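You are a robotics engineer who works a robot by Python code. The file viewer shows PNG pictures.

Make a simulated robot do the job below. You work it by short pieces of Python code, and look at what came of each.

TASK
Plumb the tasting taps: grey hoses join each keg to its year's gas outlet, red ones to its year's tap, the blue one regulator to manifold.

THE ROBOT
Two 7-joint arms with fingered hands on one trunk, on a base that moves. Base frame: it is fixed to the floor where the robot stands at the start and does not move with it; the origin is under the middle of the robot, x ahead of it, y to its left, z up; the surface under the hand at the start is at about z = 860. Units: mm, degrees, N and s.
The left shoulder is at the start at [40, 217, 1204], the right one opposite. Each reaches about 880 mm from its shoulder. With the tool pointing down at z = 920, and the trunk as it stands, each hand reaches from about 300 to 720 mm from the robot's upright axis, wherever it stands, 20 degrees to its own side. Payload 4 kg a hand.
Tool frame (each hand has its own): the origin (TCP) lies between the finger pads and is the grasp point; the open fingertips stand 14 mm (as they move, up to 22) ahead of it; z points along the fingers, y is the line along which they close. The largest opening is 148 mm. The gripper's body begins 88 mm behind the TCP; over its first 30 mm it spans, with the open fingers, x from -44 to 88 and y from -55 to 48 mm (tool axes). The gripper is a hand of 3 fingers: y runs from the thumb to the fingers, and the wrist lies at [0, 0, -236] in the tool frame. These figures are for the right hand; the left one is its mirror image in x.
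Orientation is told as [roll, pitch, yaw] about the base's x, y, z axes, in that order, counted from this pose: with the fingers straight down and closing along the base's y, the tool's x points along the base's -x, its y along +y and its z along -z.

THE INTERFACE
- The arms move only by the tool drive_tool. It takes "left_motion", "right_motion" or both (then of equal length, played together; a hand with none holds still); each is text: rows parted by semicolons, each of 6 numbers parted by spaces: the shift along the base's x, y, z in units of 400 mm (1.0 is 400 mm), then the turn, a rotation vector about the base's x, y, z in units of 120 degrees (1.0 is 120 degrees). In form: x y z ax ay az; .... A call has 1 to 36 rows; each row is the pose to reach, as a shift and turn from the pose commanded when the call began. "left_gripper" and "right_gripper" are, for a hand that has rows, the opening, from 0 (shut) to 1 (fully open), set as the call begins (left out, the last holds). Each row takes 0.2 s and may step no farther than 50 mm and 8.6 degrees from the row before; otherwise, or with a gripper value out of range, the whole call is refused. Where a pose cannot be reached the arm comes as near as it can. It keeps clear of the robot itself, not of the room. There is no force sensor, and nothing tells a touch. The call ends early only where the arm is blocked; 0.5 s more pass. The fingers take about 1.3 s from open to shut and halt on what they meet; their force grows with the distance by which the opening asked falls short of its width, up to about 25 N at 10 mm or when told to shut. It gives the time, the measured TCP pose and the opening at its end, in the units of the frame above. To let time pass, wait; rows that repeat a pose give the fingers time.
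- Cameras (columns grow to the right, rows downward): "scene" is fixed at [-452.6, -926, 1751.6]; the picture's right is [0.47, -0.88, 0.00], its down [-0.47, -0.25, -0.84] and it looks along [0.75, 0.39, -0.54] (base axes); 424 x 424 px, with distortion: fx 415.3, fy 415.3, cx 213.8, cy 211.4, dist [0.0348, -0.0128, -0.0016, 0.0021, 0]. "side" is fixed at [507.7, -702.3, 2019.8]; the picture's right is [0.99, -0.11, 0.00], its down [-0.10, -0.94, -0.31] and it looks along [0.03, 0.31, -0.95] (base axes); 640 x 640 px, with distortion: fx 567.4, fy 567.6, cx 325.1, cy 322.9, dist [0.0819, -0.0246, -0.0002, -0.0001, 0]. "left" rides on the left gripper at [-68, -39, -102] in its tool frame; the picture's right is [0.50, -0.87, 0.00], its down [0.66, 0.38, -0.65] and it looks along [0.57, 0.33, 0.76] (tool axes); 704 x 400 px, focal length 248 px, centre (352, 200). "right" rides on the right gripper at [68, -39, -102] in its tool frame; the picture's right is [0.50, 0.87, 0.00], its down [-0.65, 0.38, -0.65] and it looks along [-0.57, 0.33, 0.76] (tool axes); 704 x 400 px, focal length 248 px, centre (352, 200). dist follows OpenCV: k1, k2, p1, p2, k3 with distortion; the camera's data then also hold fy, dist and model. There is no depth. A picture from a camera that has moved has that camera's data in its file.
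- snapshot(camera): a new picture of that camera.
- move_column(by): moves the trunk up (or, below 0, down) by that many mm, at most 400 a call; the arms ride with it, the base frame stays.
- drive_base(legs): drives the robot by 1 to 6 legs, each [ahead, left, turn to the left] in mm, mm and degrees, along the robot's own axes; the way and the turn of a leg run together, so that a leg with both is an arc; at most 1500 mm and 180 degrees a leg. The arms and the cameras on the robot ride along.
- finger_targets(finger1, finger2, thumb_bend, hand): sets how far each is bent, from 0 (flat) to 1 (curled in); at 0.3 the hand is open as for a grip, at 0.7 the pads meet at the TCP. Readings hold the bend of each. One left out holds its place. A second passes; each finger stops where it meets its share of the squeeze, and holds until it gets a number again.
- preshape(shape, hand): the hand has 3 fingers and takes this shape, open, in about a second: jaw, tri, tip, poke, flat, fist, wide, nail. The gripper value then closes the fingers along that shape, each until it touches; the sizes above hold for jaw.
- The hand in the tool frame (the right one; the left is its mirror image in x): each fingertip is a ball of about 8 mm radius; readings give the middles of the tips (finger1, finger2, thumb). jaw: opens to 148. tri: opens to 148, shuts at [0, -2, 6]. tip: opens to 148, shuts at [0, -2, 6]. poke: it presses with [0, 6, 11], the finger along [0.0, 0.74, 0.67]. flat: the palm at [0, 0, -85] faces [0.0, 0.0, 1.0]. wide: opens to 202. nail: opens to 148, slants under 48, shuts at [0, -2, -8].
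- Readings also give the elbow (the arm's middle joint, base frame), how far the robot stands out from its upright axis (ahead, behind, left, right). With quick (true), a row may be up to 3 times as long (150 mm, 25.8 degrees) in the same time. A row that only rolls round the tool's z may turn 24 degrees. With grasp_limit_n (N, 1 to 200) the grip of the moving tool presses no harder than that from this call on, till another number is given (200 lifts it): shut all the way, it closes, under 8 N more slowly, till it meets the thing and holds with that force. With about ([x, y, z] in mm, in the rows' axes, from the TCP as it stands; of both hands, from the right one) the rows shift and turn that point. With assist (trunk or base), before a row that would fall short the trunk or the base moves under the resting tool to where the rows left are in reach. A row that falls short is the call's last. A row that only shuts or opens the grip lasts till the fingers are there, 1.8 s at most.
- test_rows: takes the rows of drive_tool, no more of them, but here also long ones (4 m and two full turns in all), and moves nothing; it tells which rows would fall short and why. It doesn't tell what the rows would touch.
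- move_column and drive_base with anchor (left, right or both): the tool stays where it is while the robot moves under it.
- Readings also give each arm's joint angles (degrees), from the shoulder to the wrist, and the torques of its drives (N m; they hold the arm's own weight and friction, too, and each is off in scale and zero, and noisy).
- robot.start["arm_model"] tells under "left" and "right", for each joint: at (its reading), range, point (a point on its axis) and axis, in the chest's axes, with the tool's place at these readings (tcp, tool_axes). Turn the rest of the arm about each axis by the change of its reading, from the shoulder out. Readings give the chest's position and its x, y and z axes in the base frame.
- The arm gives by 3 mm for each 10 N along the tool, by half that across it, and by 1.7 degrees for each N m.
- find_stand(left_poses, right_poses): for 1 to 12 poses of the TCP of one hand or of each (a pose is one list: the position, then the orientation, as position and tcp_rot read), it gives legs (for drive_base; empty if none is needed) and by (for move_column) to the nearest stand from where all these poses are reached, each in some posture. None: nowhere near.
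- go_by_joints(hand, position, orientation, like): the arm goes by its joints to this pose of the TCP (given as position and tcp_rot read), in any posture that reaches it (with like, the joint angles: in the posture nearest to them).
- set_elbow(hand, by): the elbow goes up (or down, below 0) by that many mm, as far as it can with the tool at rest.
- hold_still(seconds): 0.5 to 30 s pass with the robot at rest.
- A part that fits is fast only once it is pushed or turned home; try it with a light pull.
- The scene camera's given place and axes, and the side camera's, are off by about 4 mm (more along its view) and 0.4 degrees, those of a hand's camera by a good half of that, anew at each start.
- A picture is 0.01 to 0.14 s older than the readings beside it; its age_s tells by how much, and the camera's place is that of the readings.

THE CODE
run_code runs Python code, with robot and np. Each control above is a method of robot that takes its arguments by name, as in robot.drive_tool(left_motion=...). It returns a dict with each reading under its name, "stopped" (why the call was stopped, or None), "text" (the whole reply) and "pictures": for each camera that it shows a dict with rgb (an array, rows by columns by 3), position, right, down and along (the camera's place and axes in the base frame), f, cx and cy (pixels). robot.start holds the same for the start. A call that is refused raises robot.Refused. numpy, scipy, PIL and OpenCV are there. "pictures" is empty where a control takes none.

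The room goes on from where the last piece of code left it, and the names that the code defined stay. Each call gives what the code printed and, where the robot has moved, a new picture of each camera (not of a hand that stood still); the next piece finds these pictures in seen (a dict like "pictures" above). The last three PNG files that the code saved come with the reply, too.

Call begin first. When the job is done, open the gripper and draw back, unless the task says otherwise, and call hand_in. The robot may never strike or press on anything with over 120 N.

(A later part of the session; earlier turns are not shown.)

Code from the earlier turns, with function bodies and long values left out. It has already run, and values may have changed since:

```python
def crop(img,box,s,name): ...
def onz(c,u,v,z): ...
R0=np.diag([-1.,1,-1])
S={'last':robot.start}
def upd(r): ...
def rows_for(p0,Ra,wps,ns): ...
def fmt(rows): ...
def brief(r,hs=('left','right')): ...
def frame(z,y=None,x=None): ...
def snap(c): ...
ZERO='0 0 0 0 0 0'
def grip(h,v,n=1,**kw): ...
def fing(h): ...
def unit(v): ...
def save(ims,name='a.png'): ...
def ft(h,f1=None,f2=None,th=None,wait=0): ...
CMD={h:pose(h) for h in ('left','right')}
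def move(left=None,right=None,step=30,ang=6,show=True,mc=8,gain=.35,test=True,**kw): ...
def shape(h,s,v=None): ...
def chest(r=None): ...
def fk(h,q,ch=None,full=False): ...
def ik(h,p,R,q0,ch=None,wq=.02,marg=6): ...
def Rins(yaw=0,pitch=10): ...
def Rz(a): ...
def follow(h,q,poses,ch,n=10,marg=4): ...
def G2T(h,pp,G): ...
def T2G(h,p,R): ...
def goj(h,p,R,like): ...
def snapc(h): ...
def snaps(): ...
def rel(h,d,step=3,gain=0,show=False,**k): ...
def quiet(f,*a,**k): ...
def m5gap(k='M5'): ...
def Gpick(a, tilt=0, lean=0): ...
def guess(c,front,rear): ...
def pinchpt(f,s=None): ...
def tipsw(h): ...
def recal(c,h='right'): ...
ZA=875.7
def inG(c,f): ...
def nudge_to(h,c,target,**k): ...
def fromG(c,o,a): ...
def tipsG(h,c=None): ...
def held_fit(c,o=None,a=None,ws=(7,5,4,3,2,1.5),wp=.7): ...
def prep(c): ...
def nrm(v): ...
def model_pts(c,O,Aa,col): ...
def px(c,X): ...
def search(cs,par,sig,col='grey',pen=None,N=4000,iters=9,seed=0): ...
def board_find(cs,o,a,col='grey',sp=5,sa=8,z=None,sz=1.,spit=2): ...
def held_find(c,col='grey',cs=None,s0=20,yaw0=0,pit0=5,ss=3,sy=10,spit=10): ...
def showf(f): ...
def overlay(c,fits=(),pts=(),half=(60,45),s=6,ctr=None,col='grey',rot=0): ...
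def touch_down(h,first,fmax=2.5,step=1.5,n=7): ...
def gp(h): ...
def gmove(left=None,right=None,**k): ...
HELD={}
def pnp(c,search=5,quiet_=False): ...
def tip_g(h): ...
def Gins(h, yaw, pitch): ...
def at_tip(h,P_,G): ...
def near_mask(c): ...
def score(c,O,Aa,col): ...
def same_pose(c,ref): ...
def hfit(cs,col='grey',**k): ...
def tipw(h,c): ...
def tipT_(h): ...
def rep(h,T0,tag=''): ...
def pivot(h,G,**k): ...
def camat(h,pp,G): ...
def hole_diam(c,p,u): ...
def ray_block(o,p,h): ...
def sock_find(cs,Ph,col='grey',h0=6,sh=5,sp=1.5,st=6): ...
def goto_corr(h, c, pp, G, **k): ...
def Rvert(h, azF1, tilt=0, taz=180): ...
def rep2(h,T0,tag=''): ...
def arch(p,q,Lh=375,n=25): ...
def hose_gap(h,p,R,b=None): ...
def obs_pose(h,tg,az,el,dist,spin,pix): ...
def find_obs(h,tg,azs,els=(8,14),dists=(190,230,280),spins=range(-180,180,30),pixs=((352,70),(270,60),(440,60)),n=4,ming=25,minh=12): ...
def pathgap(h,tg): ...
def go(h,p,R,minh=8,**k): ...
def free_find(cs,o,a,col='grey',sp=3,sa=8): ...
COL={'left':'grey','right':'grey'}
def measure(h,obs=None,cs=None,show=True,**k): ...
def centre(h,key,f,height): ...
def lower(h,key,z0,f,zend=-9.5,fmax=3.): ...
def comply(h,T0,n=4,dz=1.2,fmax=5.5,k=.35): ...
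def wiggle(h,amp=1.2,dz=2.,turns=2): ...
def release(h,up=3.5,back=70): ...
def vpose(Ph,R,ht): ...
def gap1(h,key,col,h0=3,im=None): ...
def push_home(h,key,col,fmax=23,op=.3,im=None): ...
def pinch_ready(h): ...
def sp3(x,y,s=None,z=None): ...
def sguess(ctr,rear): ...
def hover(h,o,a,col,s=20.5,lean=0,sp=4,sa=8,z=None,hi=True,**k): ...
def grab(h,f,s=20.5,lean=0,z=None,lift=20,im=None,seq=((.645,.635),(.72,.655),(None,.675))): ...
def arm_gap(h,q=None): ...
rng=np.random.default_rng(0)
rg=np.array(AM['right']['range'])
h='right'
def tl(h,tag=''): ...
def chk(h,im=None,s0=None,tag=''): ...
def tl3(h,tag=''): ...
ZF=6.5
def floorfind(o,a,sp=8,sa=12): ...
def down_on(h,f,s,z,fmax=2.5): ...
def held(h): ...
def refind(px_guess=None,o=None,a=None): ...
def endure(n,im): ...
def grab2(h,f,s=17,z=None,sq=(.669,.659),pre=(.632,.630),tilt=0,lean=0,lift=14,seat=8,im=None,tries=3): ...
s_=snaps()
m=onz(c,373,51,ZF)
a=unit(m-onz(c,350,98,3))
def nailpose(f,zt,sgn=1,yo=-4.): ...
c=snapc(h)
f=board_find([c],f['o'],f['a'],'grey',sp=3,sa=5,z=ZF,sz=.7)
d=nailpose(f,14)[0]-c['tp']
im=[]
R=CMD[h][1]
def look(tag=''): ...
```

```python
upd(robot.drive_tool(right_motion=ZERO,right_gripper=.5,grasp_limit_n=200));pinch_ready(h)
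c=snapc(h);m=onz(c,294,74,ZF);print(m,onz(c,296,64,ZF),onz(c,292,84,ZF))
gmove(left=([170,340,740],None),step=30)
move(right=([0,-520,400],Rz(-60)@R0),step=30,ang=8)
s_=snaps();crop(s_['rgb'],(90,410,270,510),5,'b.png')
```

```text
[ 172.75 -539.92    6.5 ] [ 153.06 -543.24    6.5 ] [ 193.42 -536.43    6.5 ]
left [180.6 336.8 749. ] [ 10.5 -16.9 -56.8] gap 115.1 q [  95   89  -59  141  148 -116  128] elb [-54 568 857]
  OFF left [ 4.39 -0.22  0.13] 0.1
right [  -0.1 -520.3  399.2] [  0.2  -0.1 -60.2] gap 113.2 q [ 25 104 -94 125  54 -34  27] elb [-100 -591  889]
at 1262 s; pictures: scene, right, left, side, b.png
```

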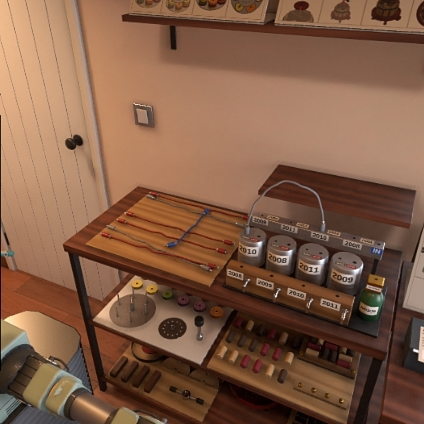

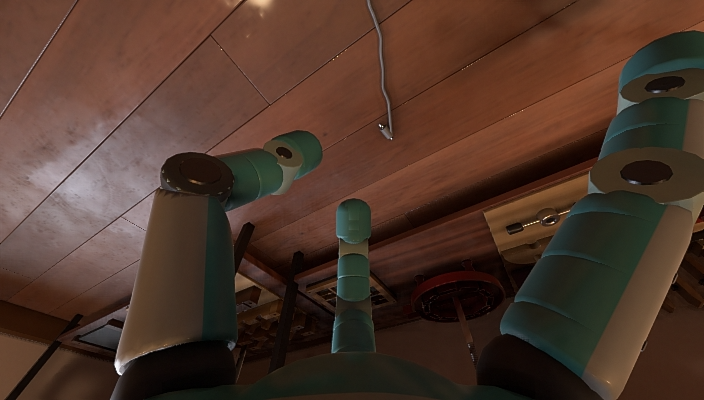

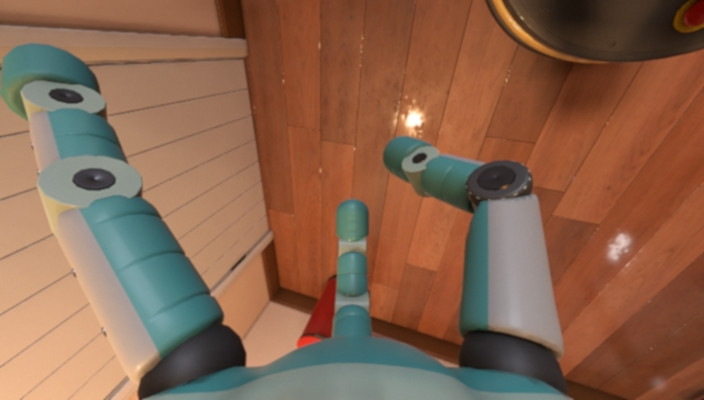

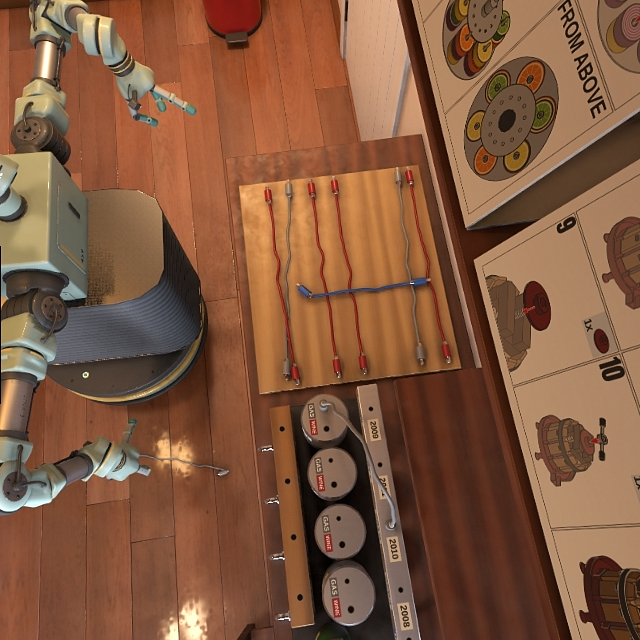

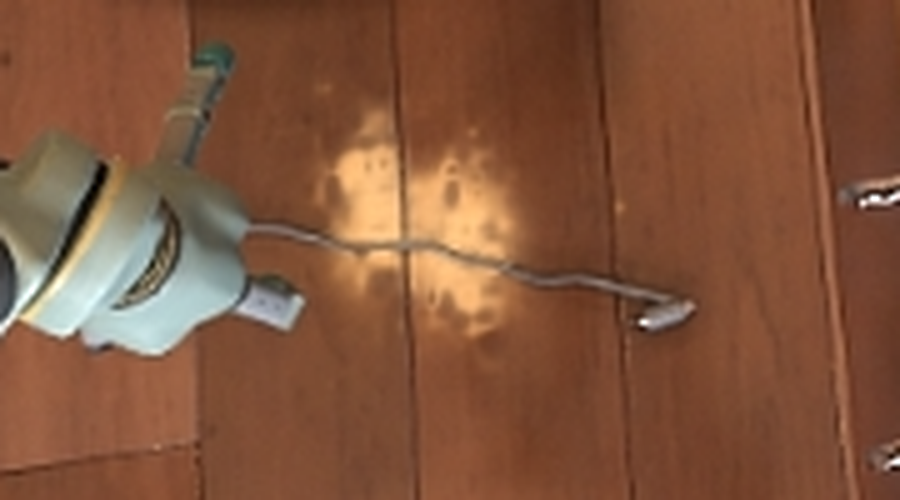

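```python
gmove(right=([-130,-470,170],Gpick([-1,0,0])),step=30,ang=8)
c=snapc(h);save(c['rgb'],'a.png')
```

```text
right [-120.5 -470.   176.7] [   0.    0. -150.] gap 113.2 q [ -5  69 -92  94  -9 -30 174] elb [ -86 -561  676]
at 1264 s; pictures: scene, right, side, a.png
```

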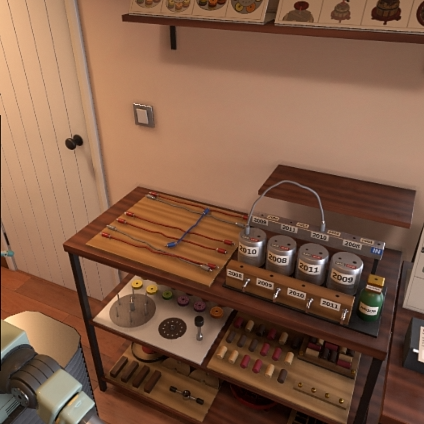

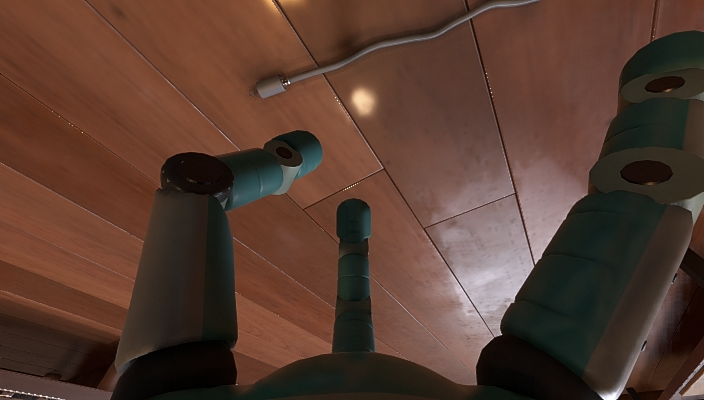

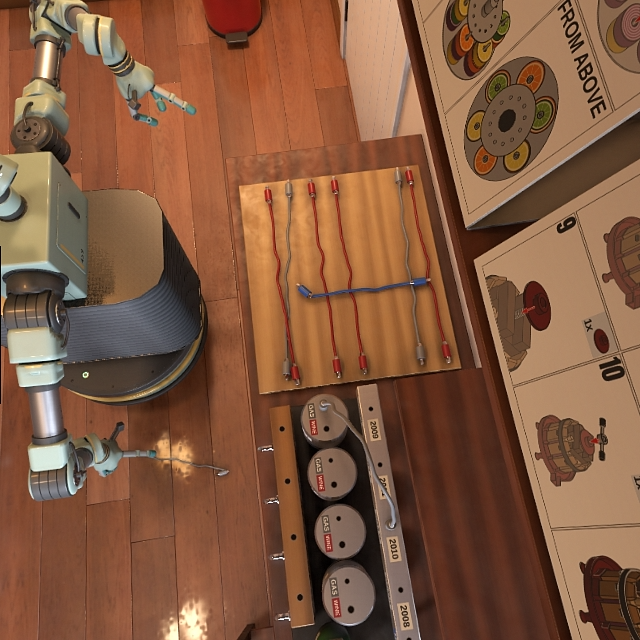

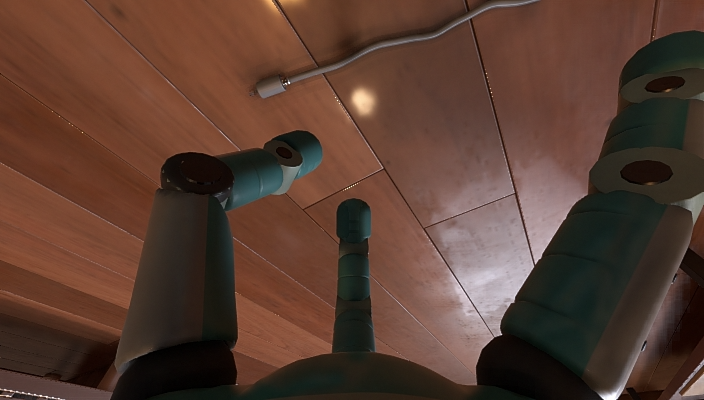

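```python
m=onz(c,271,87,ZF);a=unit((m-onz(c,292,81,ZF))*[1,1,0]);f=board_find([c],m+13*a,a,'grey',sp=4,sa=10,z=ZF,sz=.7);print(f['o'],f['a'],f['sc'])
goj(h,*G2T(h,[-160,-450,150],Gpick(f['a'])),like=[-25,45,-35,85,35,-50,110])
im=[]
for b in (.8,.83,.86,.9):
    ft(h,b,wait=.6);print(b,tipsG(h).round(1).tolist(),S['last'][h+'_bend']);im.append(snap(h)['rgb'][90:330,230:480])
save(im,'a.png')
```

```text
[-208.07 -426.85    6.94] [-0.98  0.18  0.03] 28.871855026836204
plan [-48.  50. -25.  89.  29. -31. 114.] 0.0
right [-151.8 -450.3  156.6] [  -0.2    0.2 -160. ] gap 113.2 q [-49  49 -23  90  29 -31 112] elb [-243 -501  655]
0.8 [[0.3, -30.0, -0.5], [21.3, 2.7, 0.6], [-24.0, 3.9, 0.2]] [0.63, 0.61, 0.6]
0.83 [[-0.2, 2.1, -20.2], [21.3, 2.7, 0.6], [-24.0, 3.9, 0.2]] [0.83, 0.61, 0.6]
0.86 [[-0.3, 5.6, -25.1], [21.3, 2.7, 0.6], [-15.5, 0.4, -7.3]] [0.86, 0.61, 0.61]
0.9 [[-0.2, 7.2, -31.9], [21.3, 2.7, 0.6], [-15.5, 0.4, -7.3]] [0.9, 0.61, 0.61]
at 1274 s; pictures: scene, right, side, a.png
```

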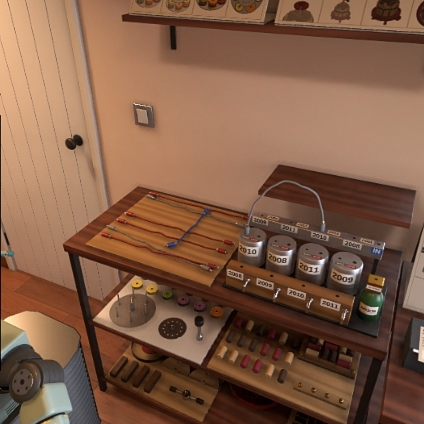

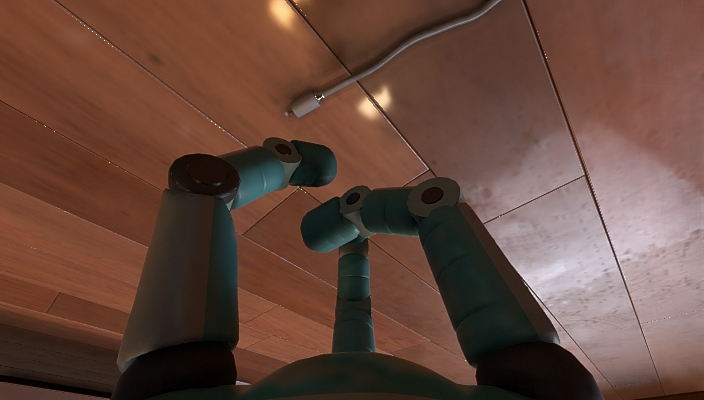

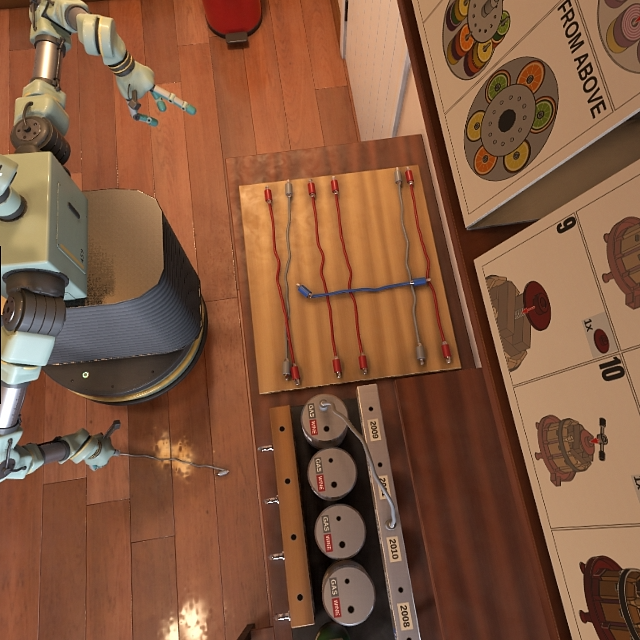

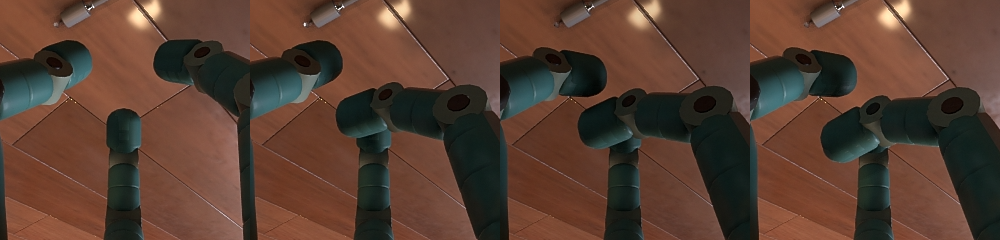

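```python
ft(h,.82,.61,.605,wait=.6);print(tipsG(h).round(1).tolist())
quiet(gmove,right=(np.r_[pinchpt(f,18)[:2],60],Gpick(f['a'])),step=20);c,f=floorfind(f['o'],f['a'],3,5);im=[overlay(c,[f],half=(60,45),s=4)]
quiet(gmove,right=(np.r_[pinchpt(f,18)[:2],20],Gpick(f['a'])),step=10);c=snapc(h);im.append(overlay(c,[f],half=(60,45),s=4))
save(im,'a.png');brief(S['last'],(h,))
```

```text
[[0.2, 1.0, -18.8], [21.3, 2.7, 0.6], [-15.5, 0.4, -7.3]]
[-206.56 -427.11    7.  ] [-0.98  0.18  0.04] 22.5
right [-179.7 -434.5   26.4] [  -0.1   -0.3 -160.5] gap 4.7 q [-24  34 -48  45  35  -6  96] elb [-183 -419  541]
at 1278 s; pictures: scene, right, side, a.png
```

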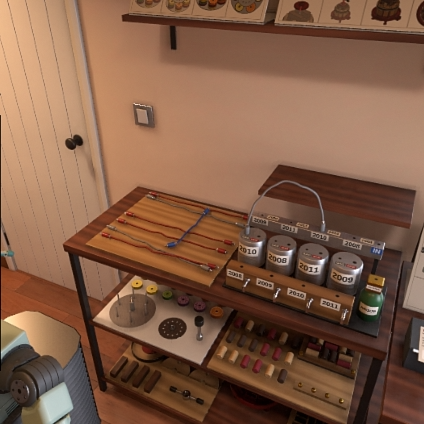

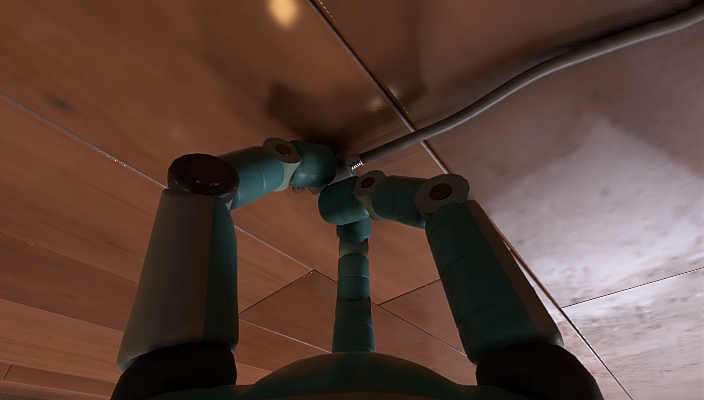

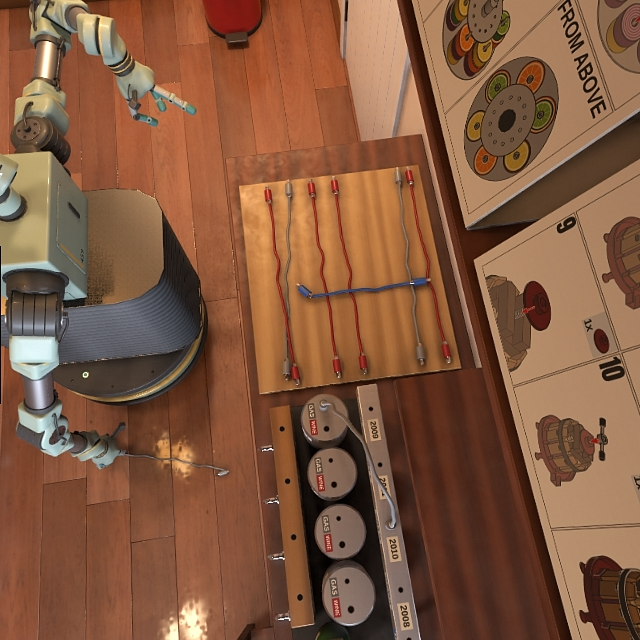

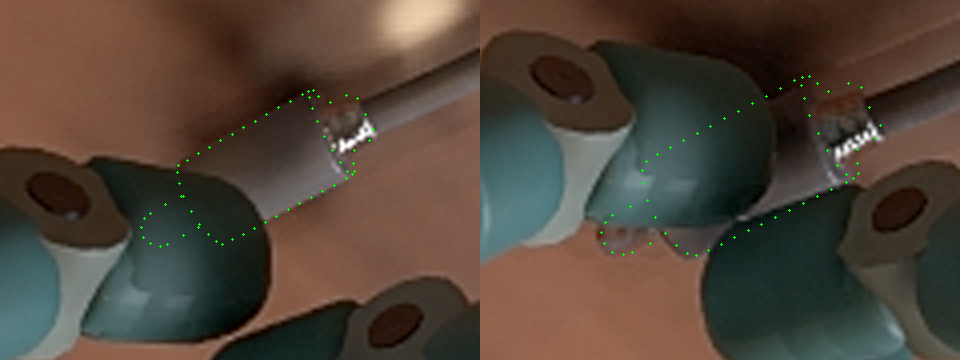

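```python
quiet(rel,h,[0,0,25],step=10)
def T(*a,w=.5): ft(h,*a,wait=w);print(a,tipsG(h).round(1).tolist(),S['last'][h+'_bend'])
T(None,None,.45);T(None,None,.605);T(None,.66,.655);T(.75,.61,.605);T(.6,.61,.605);T(.82,None,None);T(None,None,.606);T(.86,None,None);T(.3,.61,.605);T(.82,.61,.605,w=1)
```

```text
(None, None, 0.45) [[0.2, 1.0, -18.8], [21.3, 2.7, 0.6], [-45.3, 16.8, -0.6]] [0.82, 0.61, 0.44]
(None, None, 0.605) [[0.2, 1.0, -18.8], [21.3, 2.7, 0.6], [-21.8, 3.8, 0.4]] [0.82, 0.61, 0.61]
(None, 0.66, 0.655) [[0.2, 1.0, -18.8], [14.7, -1.0, -0.5], [-15.0, -1.7, -0.3]] [0.82, 0.66, 0.65]
(0.75, 0.61, 0.605) [[-0.1, -8.5, -6.8], [20.5, 1.9, -0.1], [-22.2, 2.2, 0.2]] [0.75, 0.61, 0.61]
(0.6, 0.61, 0.605) [[-0.5, -35.7, -0.1], [20.5, 1.9, -0.1], [-22.2, 2.2, 0.2]] [0.6, 0.61, 0.61]
(0.82, None, None) [[0.2, 0.2, -17.4], [20.5, 1.9, -0.1], [-22.2, 2.2, 0.2]] [0.82, 0.61, 0.61]
(None, None, 0.606) [[0.2, 0.2, -17.4], [20.5, 1.9, -0.1], [-22.2, 2.2, 0.2]] [0.82, 0.61, 0.61]
(0.86, None, None) [[0.3, 5.4, -24.8], [20.5, 1.9, -0.1], [-16.0, -0.3, -6.2]] [0.86, 0.61, 0.62]
(0.3, 0.61, 0.605) [[1.1, -76.5, 3.2], [20.5, 1.9, -0.1], [-23.0, 3.3, -0.4]] [0.38, 0.61, 0.6]
(0.82, 0.61, 0.605) [[0.3, 0.2, -18.3], [20.5, 1.9, -0.1], [-22.9, 3.7, -0.4]] [0.82, 0.61, 0.6]
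at 1296 s; pictures: scene, right, side
```

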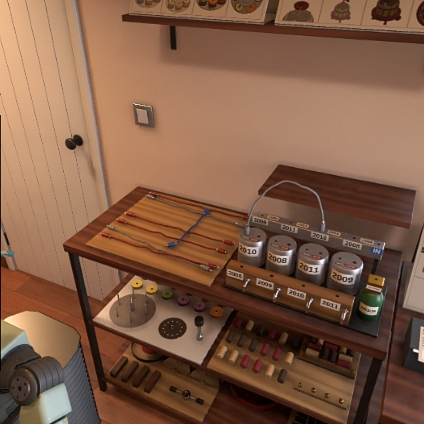

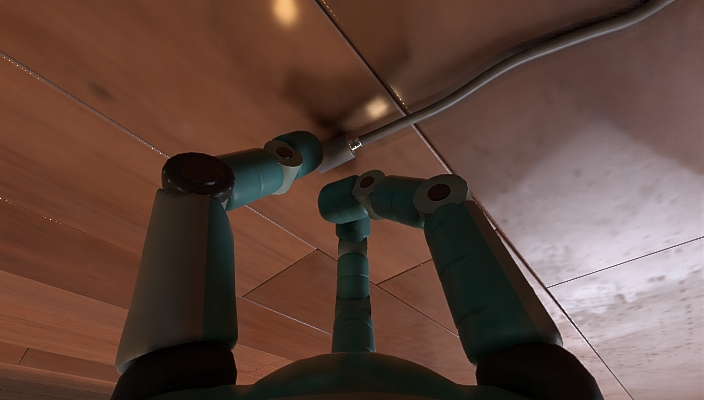

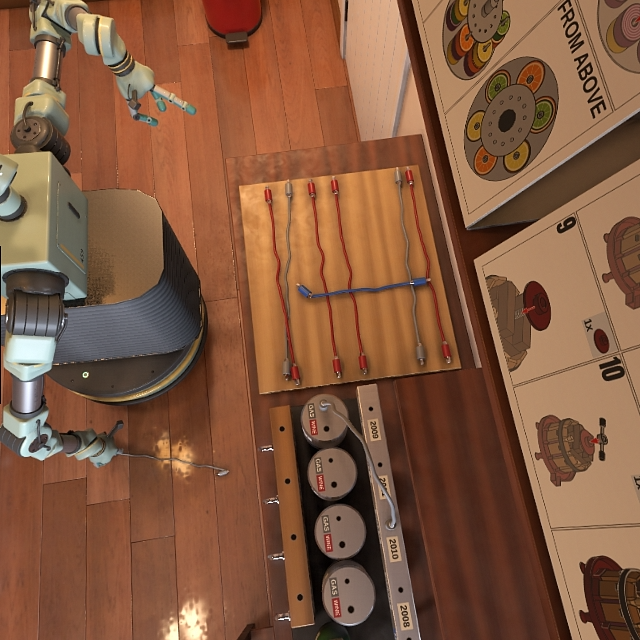

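```python
ft(h,.3,wait=.5);ft(h,0.,wait=.6)
def Gup(az,pitch=0): return Rins(az,pitch)@Rz(180)   # pin up, finger 1 down
def Gaz(az): return Gpick([np.cos(np.radians(az)),np.sin(np.radians(az)),0])
W=[([-110,-480,150],Gaz(-130)),([-10,-520,260],Gaz(-60)),([170,-610,470],Gup(-45,10))]
ch=chest();q=S['last'][h+'_joint angles']
for w in W: q,e=follow(h,q,[G2T(h,*w)],ch);print(np.round(q),round(e,1))
ch2=(ch[0]+[0,0,400],ch[1])
W2=[([290,-560,1320],Gup(-25,0)),([560,-380,1320],Gup(0,0)),([640,-330,1200],Gup(0,10))]
for w in W2: q,e=follow(h,q,[G2T(h,*w)],ch2);print(np.round(q),round(e,1),np.round(fk(h,q,ch2,True)[2][3]))
p,R=CMD[h];print(robot.test_rows(right_motion=fmt(rows_for(p,R,[G2T(h,*w) for w in W],[8,10,12])))['text'].split('\n')[0])
```

```text
[-29.  62. -52.  87.  22. -26.  76.] 0.0
[ -4.  83. -74. 105.  37. -29.   9.] 0.0
[  -9.   78.  -65.  114.   -4. -116.   62.] 0.1
[ 14. 143. -46. 140.  -3. -67.  53.] 22.5 [-122. -464. 1513.]
[-31. 143.   6. 108.  -3. -52.  50.] 0.0 [ 100. -441. 1474.]
[-56. 143.  29.  93.   9. -45.  29.] 0.0 [ 188. -431. 1383.]
every row is in reach
at 1299 s; pictures: scene, right, side
```

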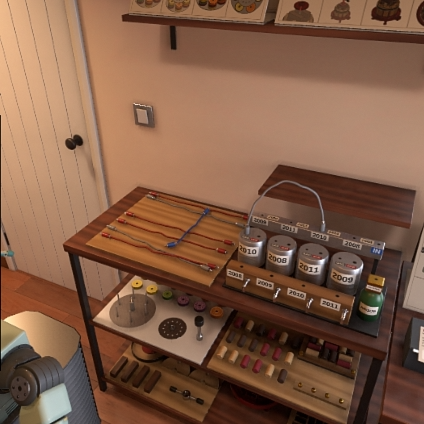

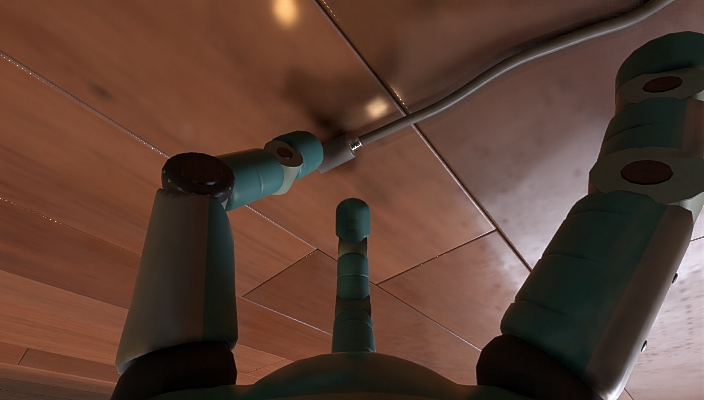

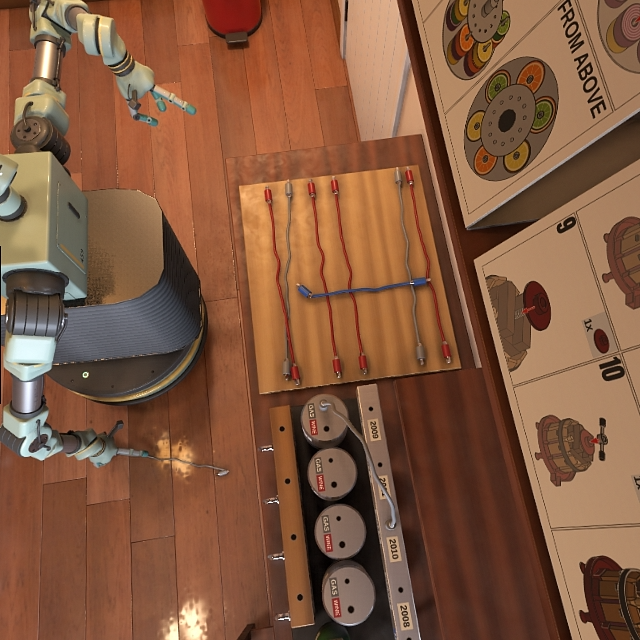

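```python
ch2=(ch[0]+[0,0,400],ch[1])
W2=[([310,-600,1100],Gup(-35,10)),([330,-560,1320],Gup(-25,0)),([600,-380,1320],Gup(0,0)),([640,-330,1200],Gup(0,10))]
seen_=[]
for k in range(30):
    q0=rng.uniform(rg[:,0]+10,rg[:,1]-10);q,e=ik(h,*G2T(h,*W[2]),q0,ch,wq=.002)
    if e>.5 or q[5]>0 or any(np.abs(q-x).max()<15 for x in seen_): continue
    seen_.append(q);q1=q;out=[]
    for w in W2: q1,e=follow(h,q1,[G2T(h,*w)],ch2,n=5);out.append((np.round(q1).astype(int).tolist(),round(e)))
    print(np.round(q).astype(int),np.round(fk(h,q,ch,True)[2][3]),out[1],out[3])
```

```text
[-33  11  34 115 -28 -27 -51] [-248. -314.  524.] ([-12, 71, 46, 136, 51, -84, -45], 0) ([-62, 137, 42, 93, 13, -45, 13], 0)
[ -36   71  -29  114  -15 -103   46] [-133. -567.  713.] ([4, 143, -38, 136, 2, -70, 56], 0) ([-56, 143, 29, 93, 8, -45, 29], 0)
[ -12   -9   61  115   48  -30 -147] [-138. -199.  477.] ([43, 32, 40, 136, 67, -124, -81], 0) ([50, 10, 8, 93, 35, -76, -107], 0)
[ 151  106  141  115  -11 -108   52] [-113. -573.  721.] ([166, 20, 132, 136, -3, -84, 91], 0) ([120, -11, 143, 93, -1, -64, 124], 0)
[  44   76 -127  114   13 -131   82] [ -12. -575.  747.] ([78, 104, -64, 136, 37, -70, -20], 0) ([77, 51, -71, 93, 31, -53, -40], 0)
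[-41  26  20 114 -41 -46 -15] [-266. -401.  575.] ([-30, 75, 59, 136, 48, -80, -39], 0) ([-62, 137, 42, 93, 13, -45, 13], 0)
[  18   79  -96  114    4 -123   71] [ -46. -579.  741.] ([40, 114, -39, 136, 26, -65, 0], 0) ([62, 44, -44, 93, 35, -59, -59], 0)
[-29   6  40 115 -14 -23 -72] [-231. -284.  509.] ([1, 66, 40, 136, 54, -89, -51], 0) ([53, 34, -25, 93, 36, -64, -75], 0)
[ -13   77  -60  114   -5 -115   60] [ -83. -577.  731.] ([12, 135, -36, 136, 7, -66, 40], 0) ([-56, 143, 29, 93, 8, -45, 29], 0)
at 1299 s; pictures: none, as the robot has not moved
```

```python
c,f=floorfind(f['o'],f['a'],3,5);im=[]
g=grab2(h,f,17,ZF,sq=(.676,.661),im=im)
gmove(right=([-120,-480,90],Gaz(-130)),step=14,ang=7,show=False);gmove(right=([-50,-450,50],Gaz(-70)),step=14,ang=7,show=False)
gmove(right=([-50,-450,13],Gaz(-70)),step=8);chk(h,im);ft(h,None,.6,.595,wait=.5);quiet(rel,h,[0,0,90],step=15);save(im,'a.png')
```

```text
[-207.84 -426.55    6.86] [-0.98  0.2   0.02] 25.2
right low [ 0.15 16.73 13.12] [-0.01  1.   -0.02] 26.9
touch 0 cmd z 11.2 tips z [10.78 10.84] F [0.03 0.58 5.33]
 shut 1304.9 [0.67, 0.66] [[12.9, -5.0, 0.1], [-13.6, -1.7, -0.1]] dist 26.7 wz [10.6 10.8]
 seat 8 1306.9 [0.66, 0.66] [[13.3, -1.0, -0.4], [-14.3, -1.6, -0.1]] dist 27.6 wz [10.4 10.1]
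 lift right 1308.0 s 18.2 off 0.0 pit -1 yaw -26 sc 13 [[10.5, 7.5, -0.7], [-11.6, -2.4, -0.6]] d 24.2
 redo
right low [-0.99 19.47 12.62] [-0.01  1.   -0.05] 26.1
touch 4 cmd z 8.2 tips z [10.34  9.24] F [-0.45  1.34  4.08]
 shut 1318.3 [0.69, 0.61] [[9.6, -3.7, -1.6], [-17.2, 0.2, -2.5]] dist 27.1 wz [10.  10.9]
 seat 11 1319.2 [0.68, 0.64] [[11.4, -4.0, -0.1], [-15.7, -1.6, -1.1]] dist 27.2 wz [8.6 9.6]
 lift right 1320.3 s 16.8 off 1.4 pit -5 yaw -22 sc 25 [[14.7, 6.1, 1.9], [-11.6, -3.0, -3.1]] d 28.3
 redo
right low [ 1.87 23.81 13.63] [-0.06  1.   -0.02] 29.7
touch 2 cmd z 10.0 tips z [9.07 9.63] F [-0.05  0.58  2.  ]
 shut 1329.1 [0.67, 0.63] [[11.9, -3.5, -0.4], [-14.6, -1.4, -2.3]] dist 26.7 wz [ 9.8 11.5]
 seat 13 1330.1 [0.66, 0.66] [[14.0, -4.1, 0.1], [-13.9, -1.5, 0.7]] dist 28.1 wz [9.4 8.8]
 lift right 1331.3 s 20.0 off 4.5 pit -2 yaw 18 sc 25 [[13.1, -12.2, -3.6], [-13.9, -2.2, -0.6]] d 29.0
 redo
Traceback (most recent call last):
  File "code130", line 2, in <module>
    g=grab2(h,f,17,ZF,sq=(.676,.661),im=im)
  File "code118", line 19, in grab2
    raise RuntimeError('no good grab')
RuntimeError: no good grab
at 1335 s; pictures: scene, right, side
```

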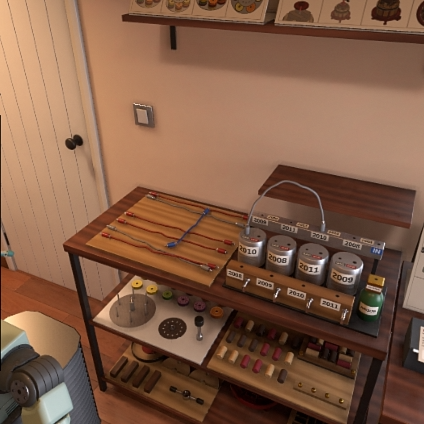

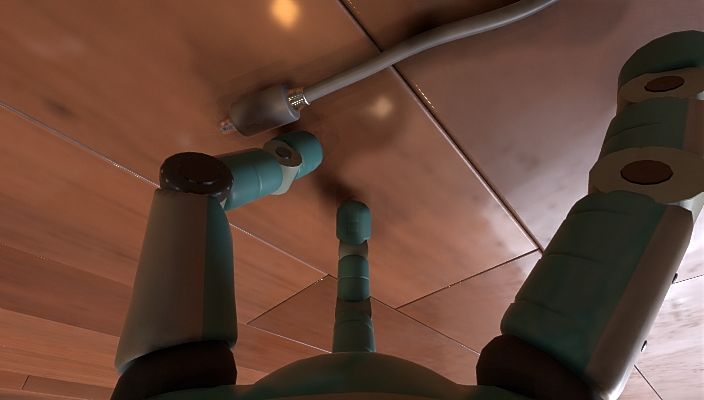

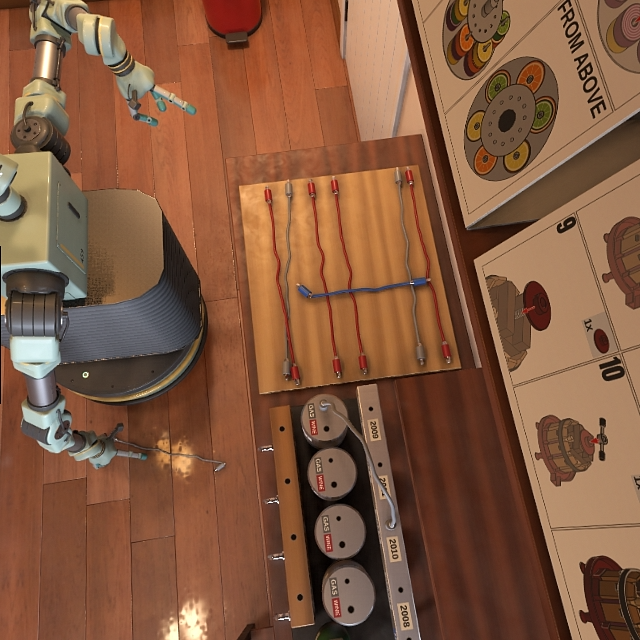

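```python
quiet(rel,h,[0,0,25],step=8);print(tipsG(h).round(1).tolist())
ft(h,None,.67,.66)
for k in range(3):
    quiet(rel,h,[0,0,10],step=5);print('m',tipsG(h)[1:].round(1).tolist(),np.round(S['last'][h+'_joint angles']))
    for j in range(3): upd(robot.hold_still(seconds=.5));print(' ',tipsG(h)[1:].round(1).tolist())
print(S['last']['text'])
```

```text
[[0.2, -121.5, -19.2], [22.5, 3.7, 0.4], [-23.8, 3.7, -0.2]]
m [[12.2, -2.5, -0.3], [-12.9, -3.1, 0.6]] [-34.  35. -32.  57.  33. -14.  93.]
  [[12.2, -2.5, -0.3], [-12.9, -3.1, 0.6]]
  [[12.2, -2.5, -0.3], [-12.9, -3.1, 0.6]]
  [[12.2, -2.5, -0.3], [-12.9, -3.1, 0.6]]
m [[12.2, -2.5, -0.3], [-12.9, -3.1, 0.6]] [-37.  35. -29.  62.  32. -17.  94.]
  [[12.2, -2.5, -0.3], [-12.9, -3.1, 0.6]]
  [[12.2, -2.5, -0.3], [-12.9, -3.1, 0.6]]
  [[12.2, -2.5, -0.3], [-12.9, -3.1, 0.6]]
m [[12.2, -2.5, -0.3], [-12.9, -3.1, 0.6]] [-39.  36. -26.  65.  32. -19.  96.]
  [[12.2, -2.5, -0.3], [-12.9, -3.1, 0.6]]
  [[12.2, -2.5, -0.3], [-12.9, -3.1, 0.6]]
  [[12.2, -2.5, -0.3], [-12.9, -3.1, 0.6]]
t: 1344.0
left_position: [179.1, 338.0, 748.5]
left_tcp_rot: [10.5, -16.9, -56.9]
left_finger_gap: 115.1
left_shape: fingers
left_bend: [0.0, 0.61, 0.59]
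left_fingertips: [[-98.0, 55.3, -13.2], [21.0, 12.6, 5.6], [-0.7, -27.4, 6.5]]
left_joint angles: [95.4, 88.7, -59.2, 140.6, 147.9, -116.5, 128.3]
left_joint torques: [4.76, -0.91, 4.3, -1.86, -0.09, 0.0, 0.0]
left_elbow: [-55.5, 569.9, 854.7]
right_position: [-191.1, -433.7, 73.0]
right_tcp_rot: [0.3, 0.0, -162.8]
right_finger_gap: 106.0
right_shape: fingers
right_bend: [0.03, 0.67, 0.66]
right_fingertips: [[96.9, 56.2, -13.2], [-12.2, 7.1, 5.7], [0.9, -14.4, 6.6]]
right_joint angles: [-39.0, 36.0, -26.5, 65.1, 31.4, -18.7, 95.5]
right_joint torques: [-7.73, 6.65, 0.47, 0.6, 0.05, 0.0, -0.02]
right_elbow: [-243.2, -433.3, 582.1]
trunk travel left (down, up): [-6.0, 500.0]
robot x, y, heading: [-116.8, -13.9, 0.7]
stands out: [407.0, 276.0, 649.0, 496.0]
chest position: [-118.3, -13.7, 835.4]
chest axes: [[0.9999, 0.0125, -0.0007], [-0.0125, 0.9999, -0.0004], [0.0007, 0.0004, 1.0]]
at 1344 s; pictures: scene, right, side
```

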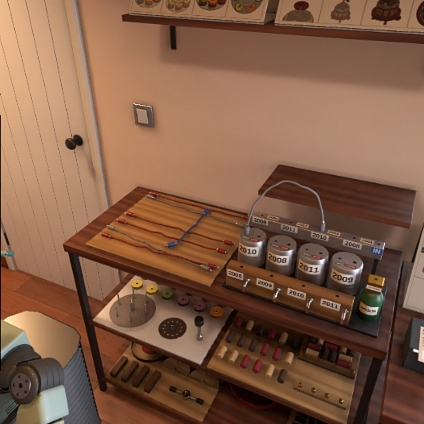

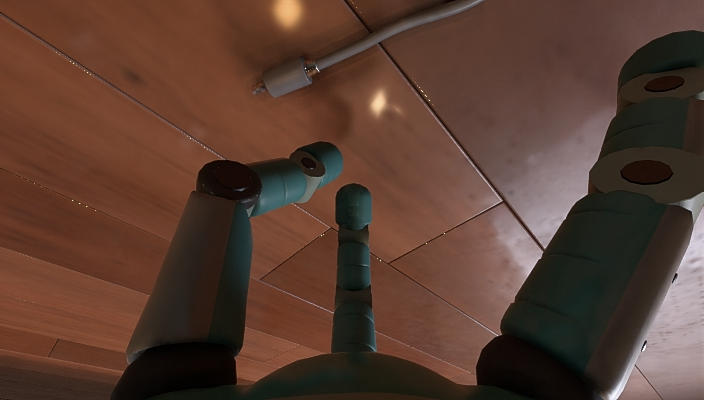

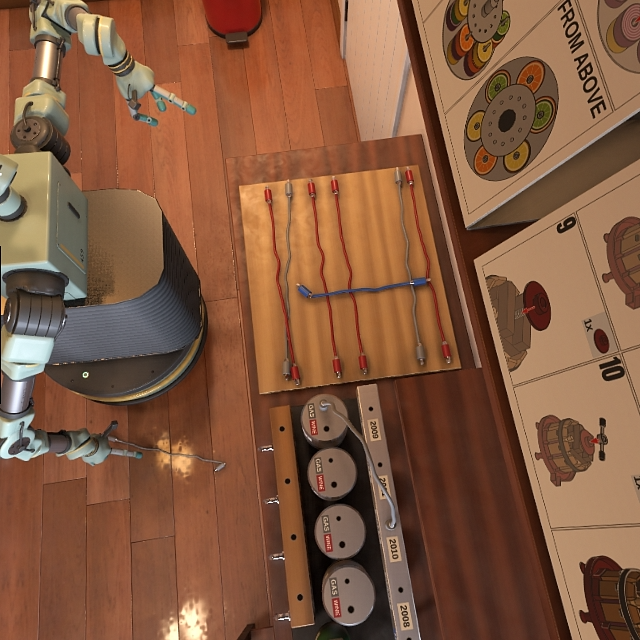

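```python
def grab2(h,f,s=17,z=None,sq=(.672,.660),pre=(.632,.630),tilt=0,lean=0,lift=14,back=.5,im=None,tries=3,minsc=17):
    col=COL[h];z=z or ZA
    for k in range(tries):
        quiet(gmove,**{h:(np.r_[pinchpt(f,s)[:2],z+14],Gpick(f['a'],tilt,lean))},mc=None,step=6,ang=4)
        c=snapc(h);f=board_find([c],f['o'],f['a'],col,sp=2+k,sa=4+2*k,z=z);print(h,'low',*inG(c,f),round(f['sc'],1))
        if im is not None: im.append(overlay(c,[f],half=(45,35),s=4,col=col))
        if f['sc']<minsc: raise RuntimeError('plug not seen')
        ft(h,None,*pre);pp,G=T2G(h,c['tp'],c['tR']);mid=tipsG(h)[1:].mean(0);d=pinchpt(f,s)-pp-G[:,0]*mid[0]*.5
        quiet(rel,h,[d[0],d[1],0]);F=touch_down(h,max(0.5,-d[2]-7),fmax=1.8,step=.8,n=12)
        quiet(rel,h,[0,0,back+min(F[2],6)*.25]);ft(h,None,*sq);tl(h,' shut')
        quiet(rel,h,[0,0,lift],step=2.5);HELD[h]=dict(og=np.array([0,s-1.,0]),ag=np.array([0,np.cos(np.radians(tilt)),np.sin(np.radians(tilt))]));g=chk(h,im,tag=' lift');t=tipsG(h)[1:]
        if abs(t[0,2]-t[1,2])<3 and abs(t[0,1]-t[1,1])<3.5 and g['sc']>minsc and abs(g['s']-s)<4 and 26<np.linalg.norm(t[0]-t[1])<30: return g
        print(' redo');quiet(rel,h,[0,0,-lift+2],step=5);ft(h,None,.605,.60,wait=.5);quiet(rel,h,[0,0,14],step=5)
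    raise RuntimeError('no good grab')
ft(h,None,.61,.605)
c=snapc(h);m=onz(c,286,77,ZF);a=unit((m-onz(c,312,67,ZF))*[1,1,0]);f=board_find([c],m+13*a,a,'grey',sp=4,sa=10,z=ZF,sz=.7);print(f['o'],f['a'],f['sc'])
quiet(gmove,right=(np.r_[pinchpt(f,17)[:2],40],Gpick(f['a'])),step=15);im=[]
g=grab2(h,f,17,ZF,im=im);save(im,'a.png')
```

```text
[-209.81 -375.28    6.61] [-0.9   0.43  0.02] 28.912201429602916
right low [ 1.06 18.03 15.24] [0.06 1.   0.06] 27.7
touch 0 cmd z 12.8 tips z [14.53 14.  ] F [-0.13  0.17  5.46]
 shut 1352.1 [0.68, 0.67] [[11.3, -3.4, 0.9], [-12.6, -2.2, 0.1]] dist 23.9 wz [14.6 15.4]
 lift right 1353.8 s 16.4 off 1.5 pit -9 yaw -10 sc 12 [[12.6, -2.3, 1.1], [-12.6, -2.2, 0.1]] d 25.2
 redo
right low [-1.69 14.04 13.12] [-0.02  1.   -0.  ] 27.6
touch 3 cmd z 10.7 tips z [11.32 10.96] F [-0.07  0.33  2.01]
 shut 1364.8 [0.68, 0.65] [[12.2, -4.9, 0.0], [-13.5, -1.6, -0.7]] dist 25.9 wz [11.8 12.5]
 lift right 1366.3 s 18.3 off 4.8 pit 5 yaw 11 sc 22 [[12.2, -4.9, 0.0], [-14.1, -1.0, -1.4]] d 26.5
 redo
right low [-0.33 16.24 14.5 ] [0.14 0.99 0.01] 29.7
touch 1 cmd z 11.7 tips z [12.4 12.9] F [0.04 0.13 2.07]
 shut 1375.8 [0.67, 0.65] [[11.9, -3.8, 0.4], [-14.3, -1.8, 0.2]] dist 26.2 wz [13.3 13.5]
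 lift right 1377.4 s 17.9 off 5.4 pit 3 yaw 14 sc 22 [[11.9, -3.8, 0.4], [-14.3, -1.8, 0.2]] d 26.2
at 1377 s; pictures: scene, right, side
```

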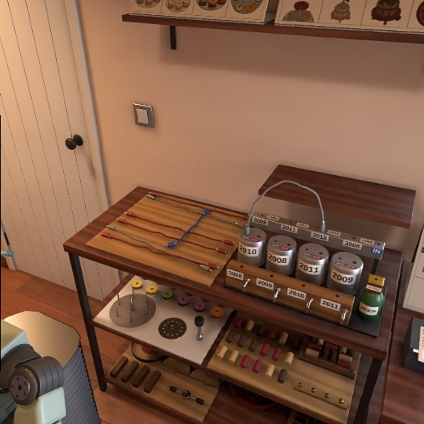

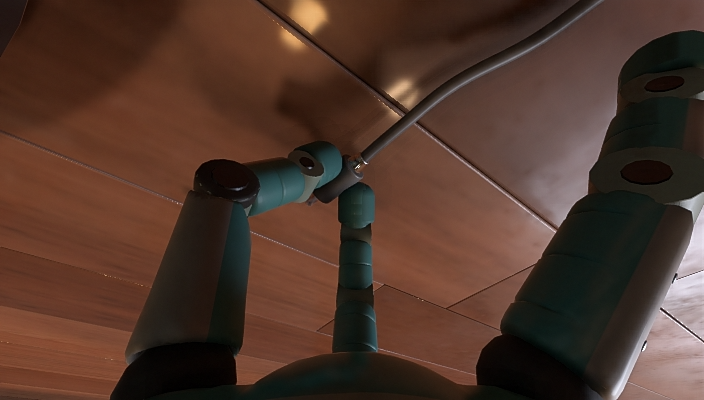

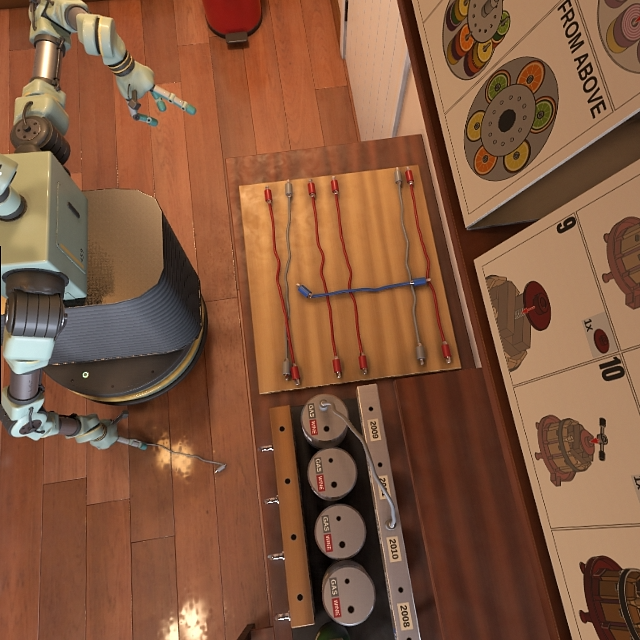

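```python
gmove(right=([-140,-450,60],Gaz(-150)),step=12,ang=7,show=False);gmove(right=([-80,-480,50],Gaz(-90)),step=12,ang=7,show=False)
gmove(right=([-60,-470,16],Gaz(-75)),step=8);chk(h);ft(h,None,.605,.6,wait=.5);quiet(rel,h,[0,0,90],step=15)
goj(h,*G2T(h,[-60,-460,110],Gaz(-75)),like=[25,60,-120,80,20,-20,70])
c=snapc(h);save(c['rgb'],'a.png')
```

```text
right [ -60.4 -460.5   21.6] [ -0.1   0.3 -44.8] gap 106.0 q [  2  40 -93  42  12  -2  38] elb [ -64 -440  539]
 right 1383.1 s 23.2 off 1.7 pit -5 yaw -18 sc 11 [[12.1, -2.6, 0.2], [-13.1, -1.5, -0.1]] d 25.1
plan [  14.   57. -110.   80.   -3.  -25.   71.] 0.0
right [ -61.4 -451.4  116.8] [ -0.1   0.2 -44.8] gap 112.7 q [  11   58 -106   81    0  -25   66] elb [ -36 -525  620]
at 1387 s; pictures: scene, right, side, a.png
```

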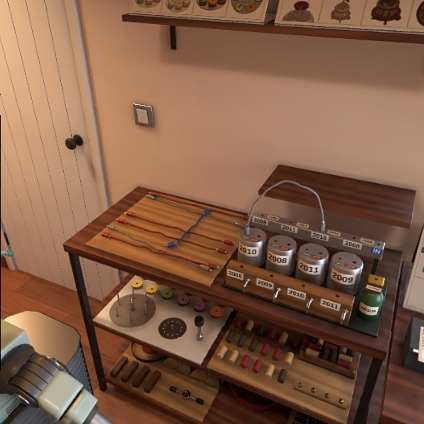

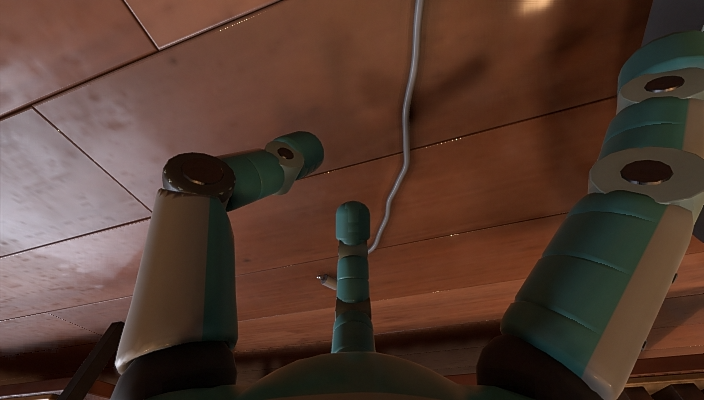

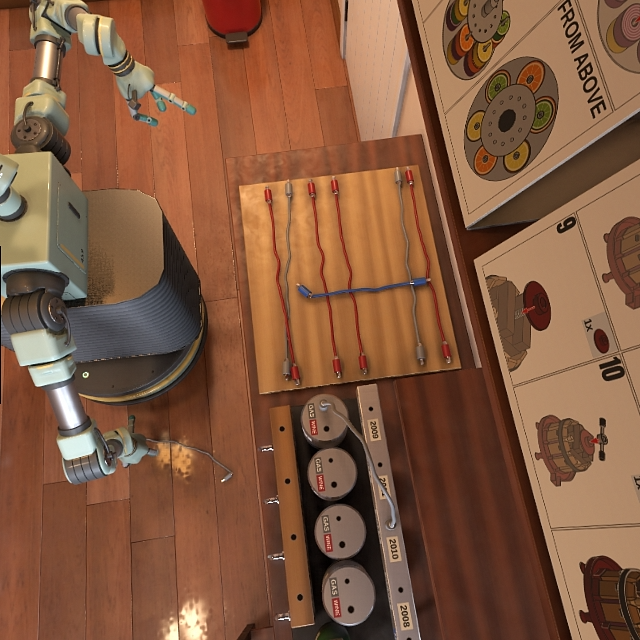

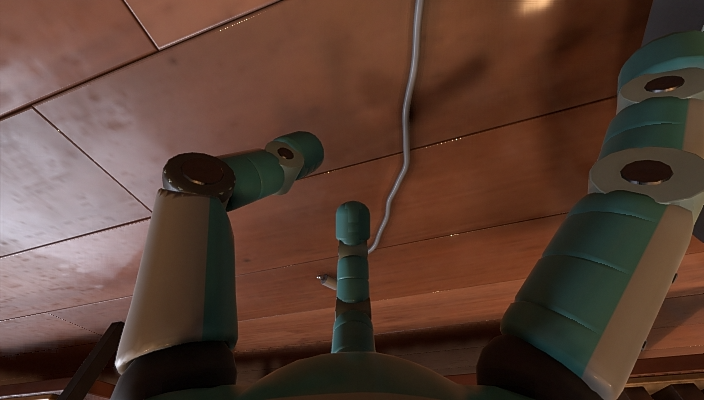

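```python
move(right=([0,-620,420],None),step=30)
s_=snaps();crop(s_['rgb'],(90,400,270,500),5,'b.png');S['fl']=s_
```

```text
right [   0.3 -618.8  419.6] [ -0.1   0.3 -44.8] gap 112.7 q [  38  108 -101  107   97  -33  -38] elb [-129 -588  900]
at 1390 s; pictures: scene, right, side, b.png
```

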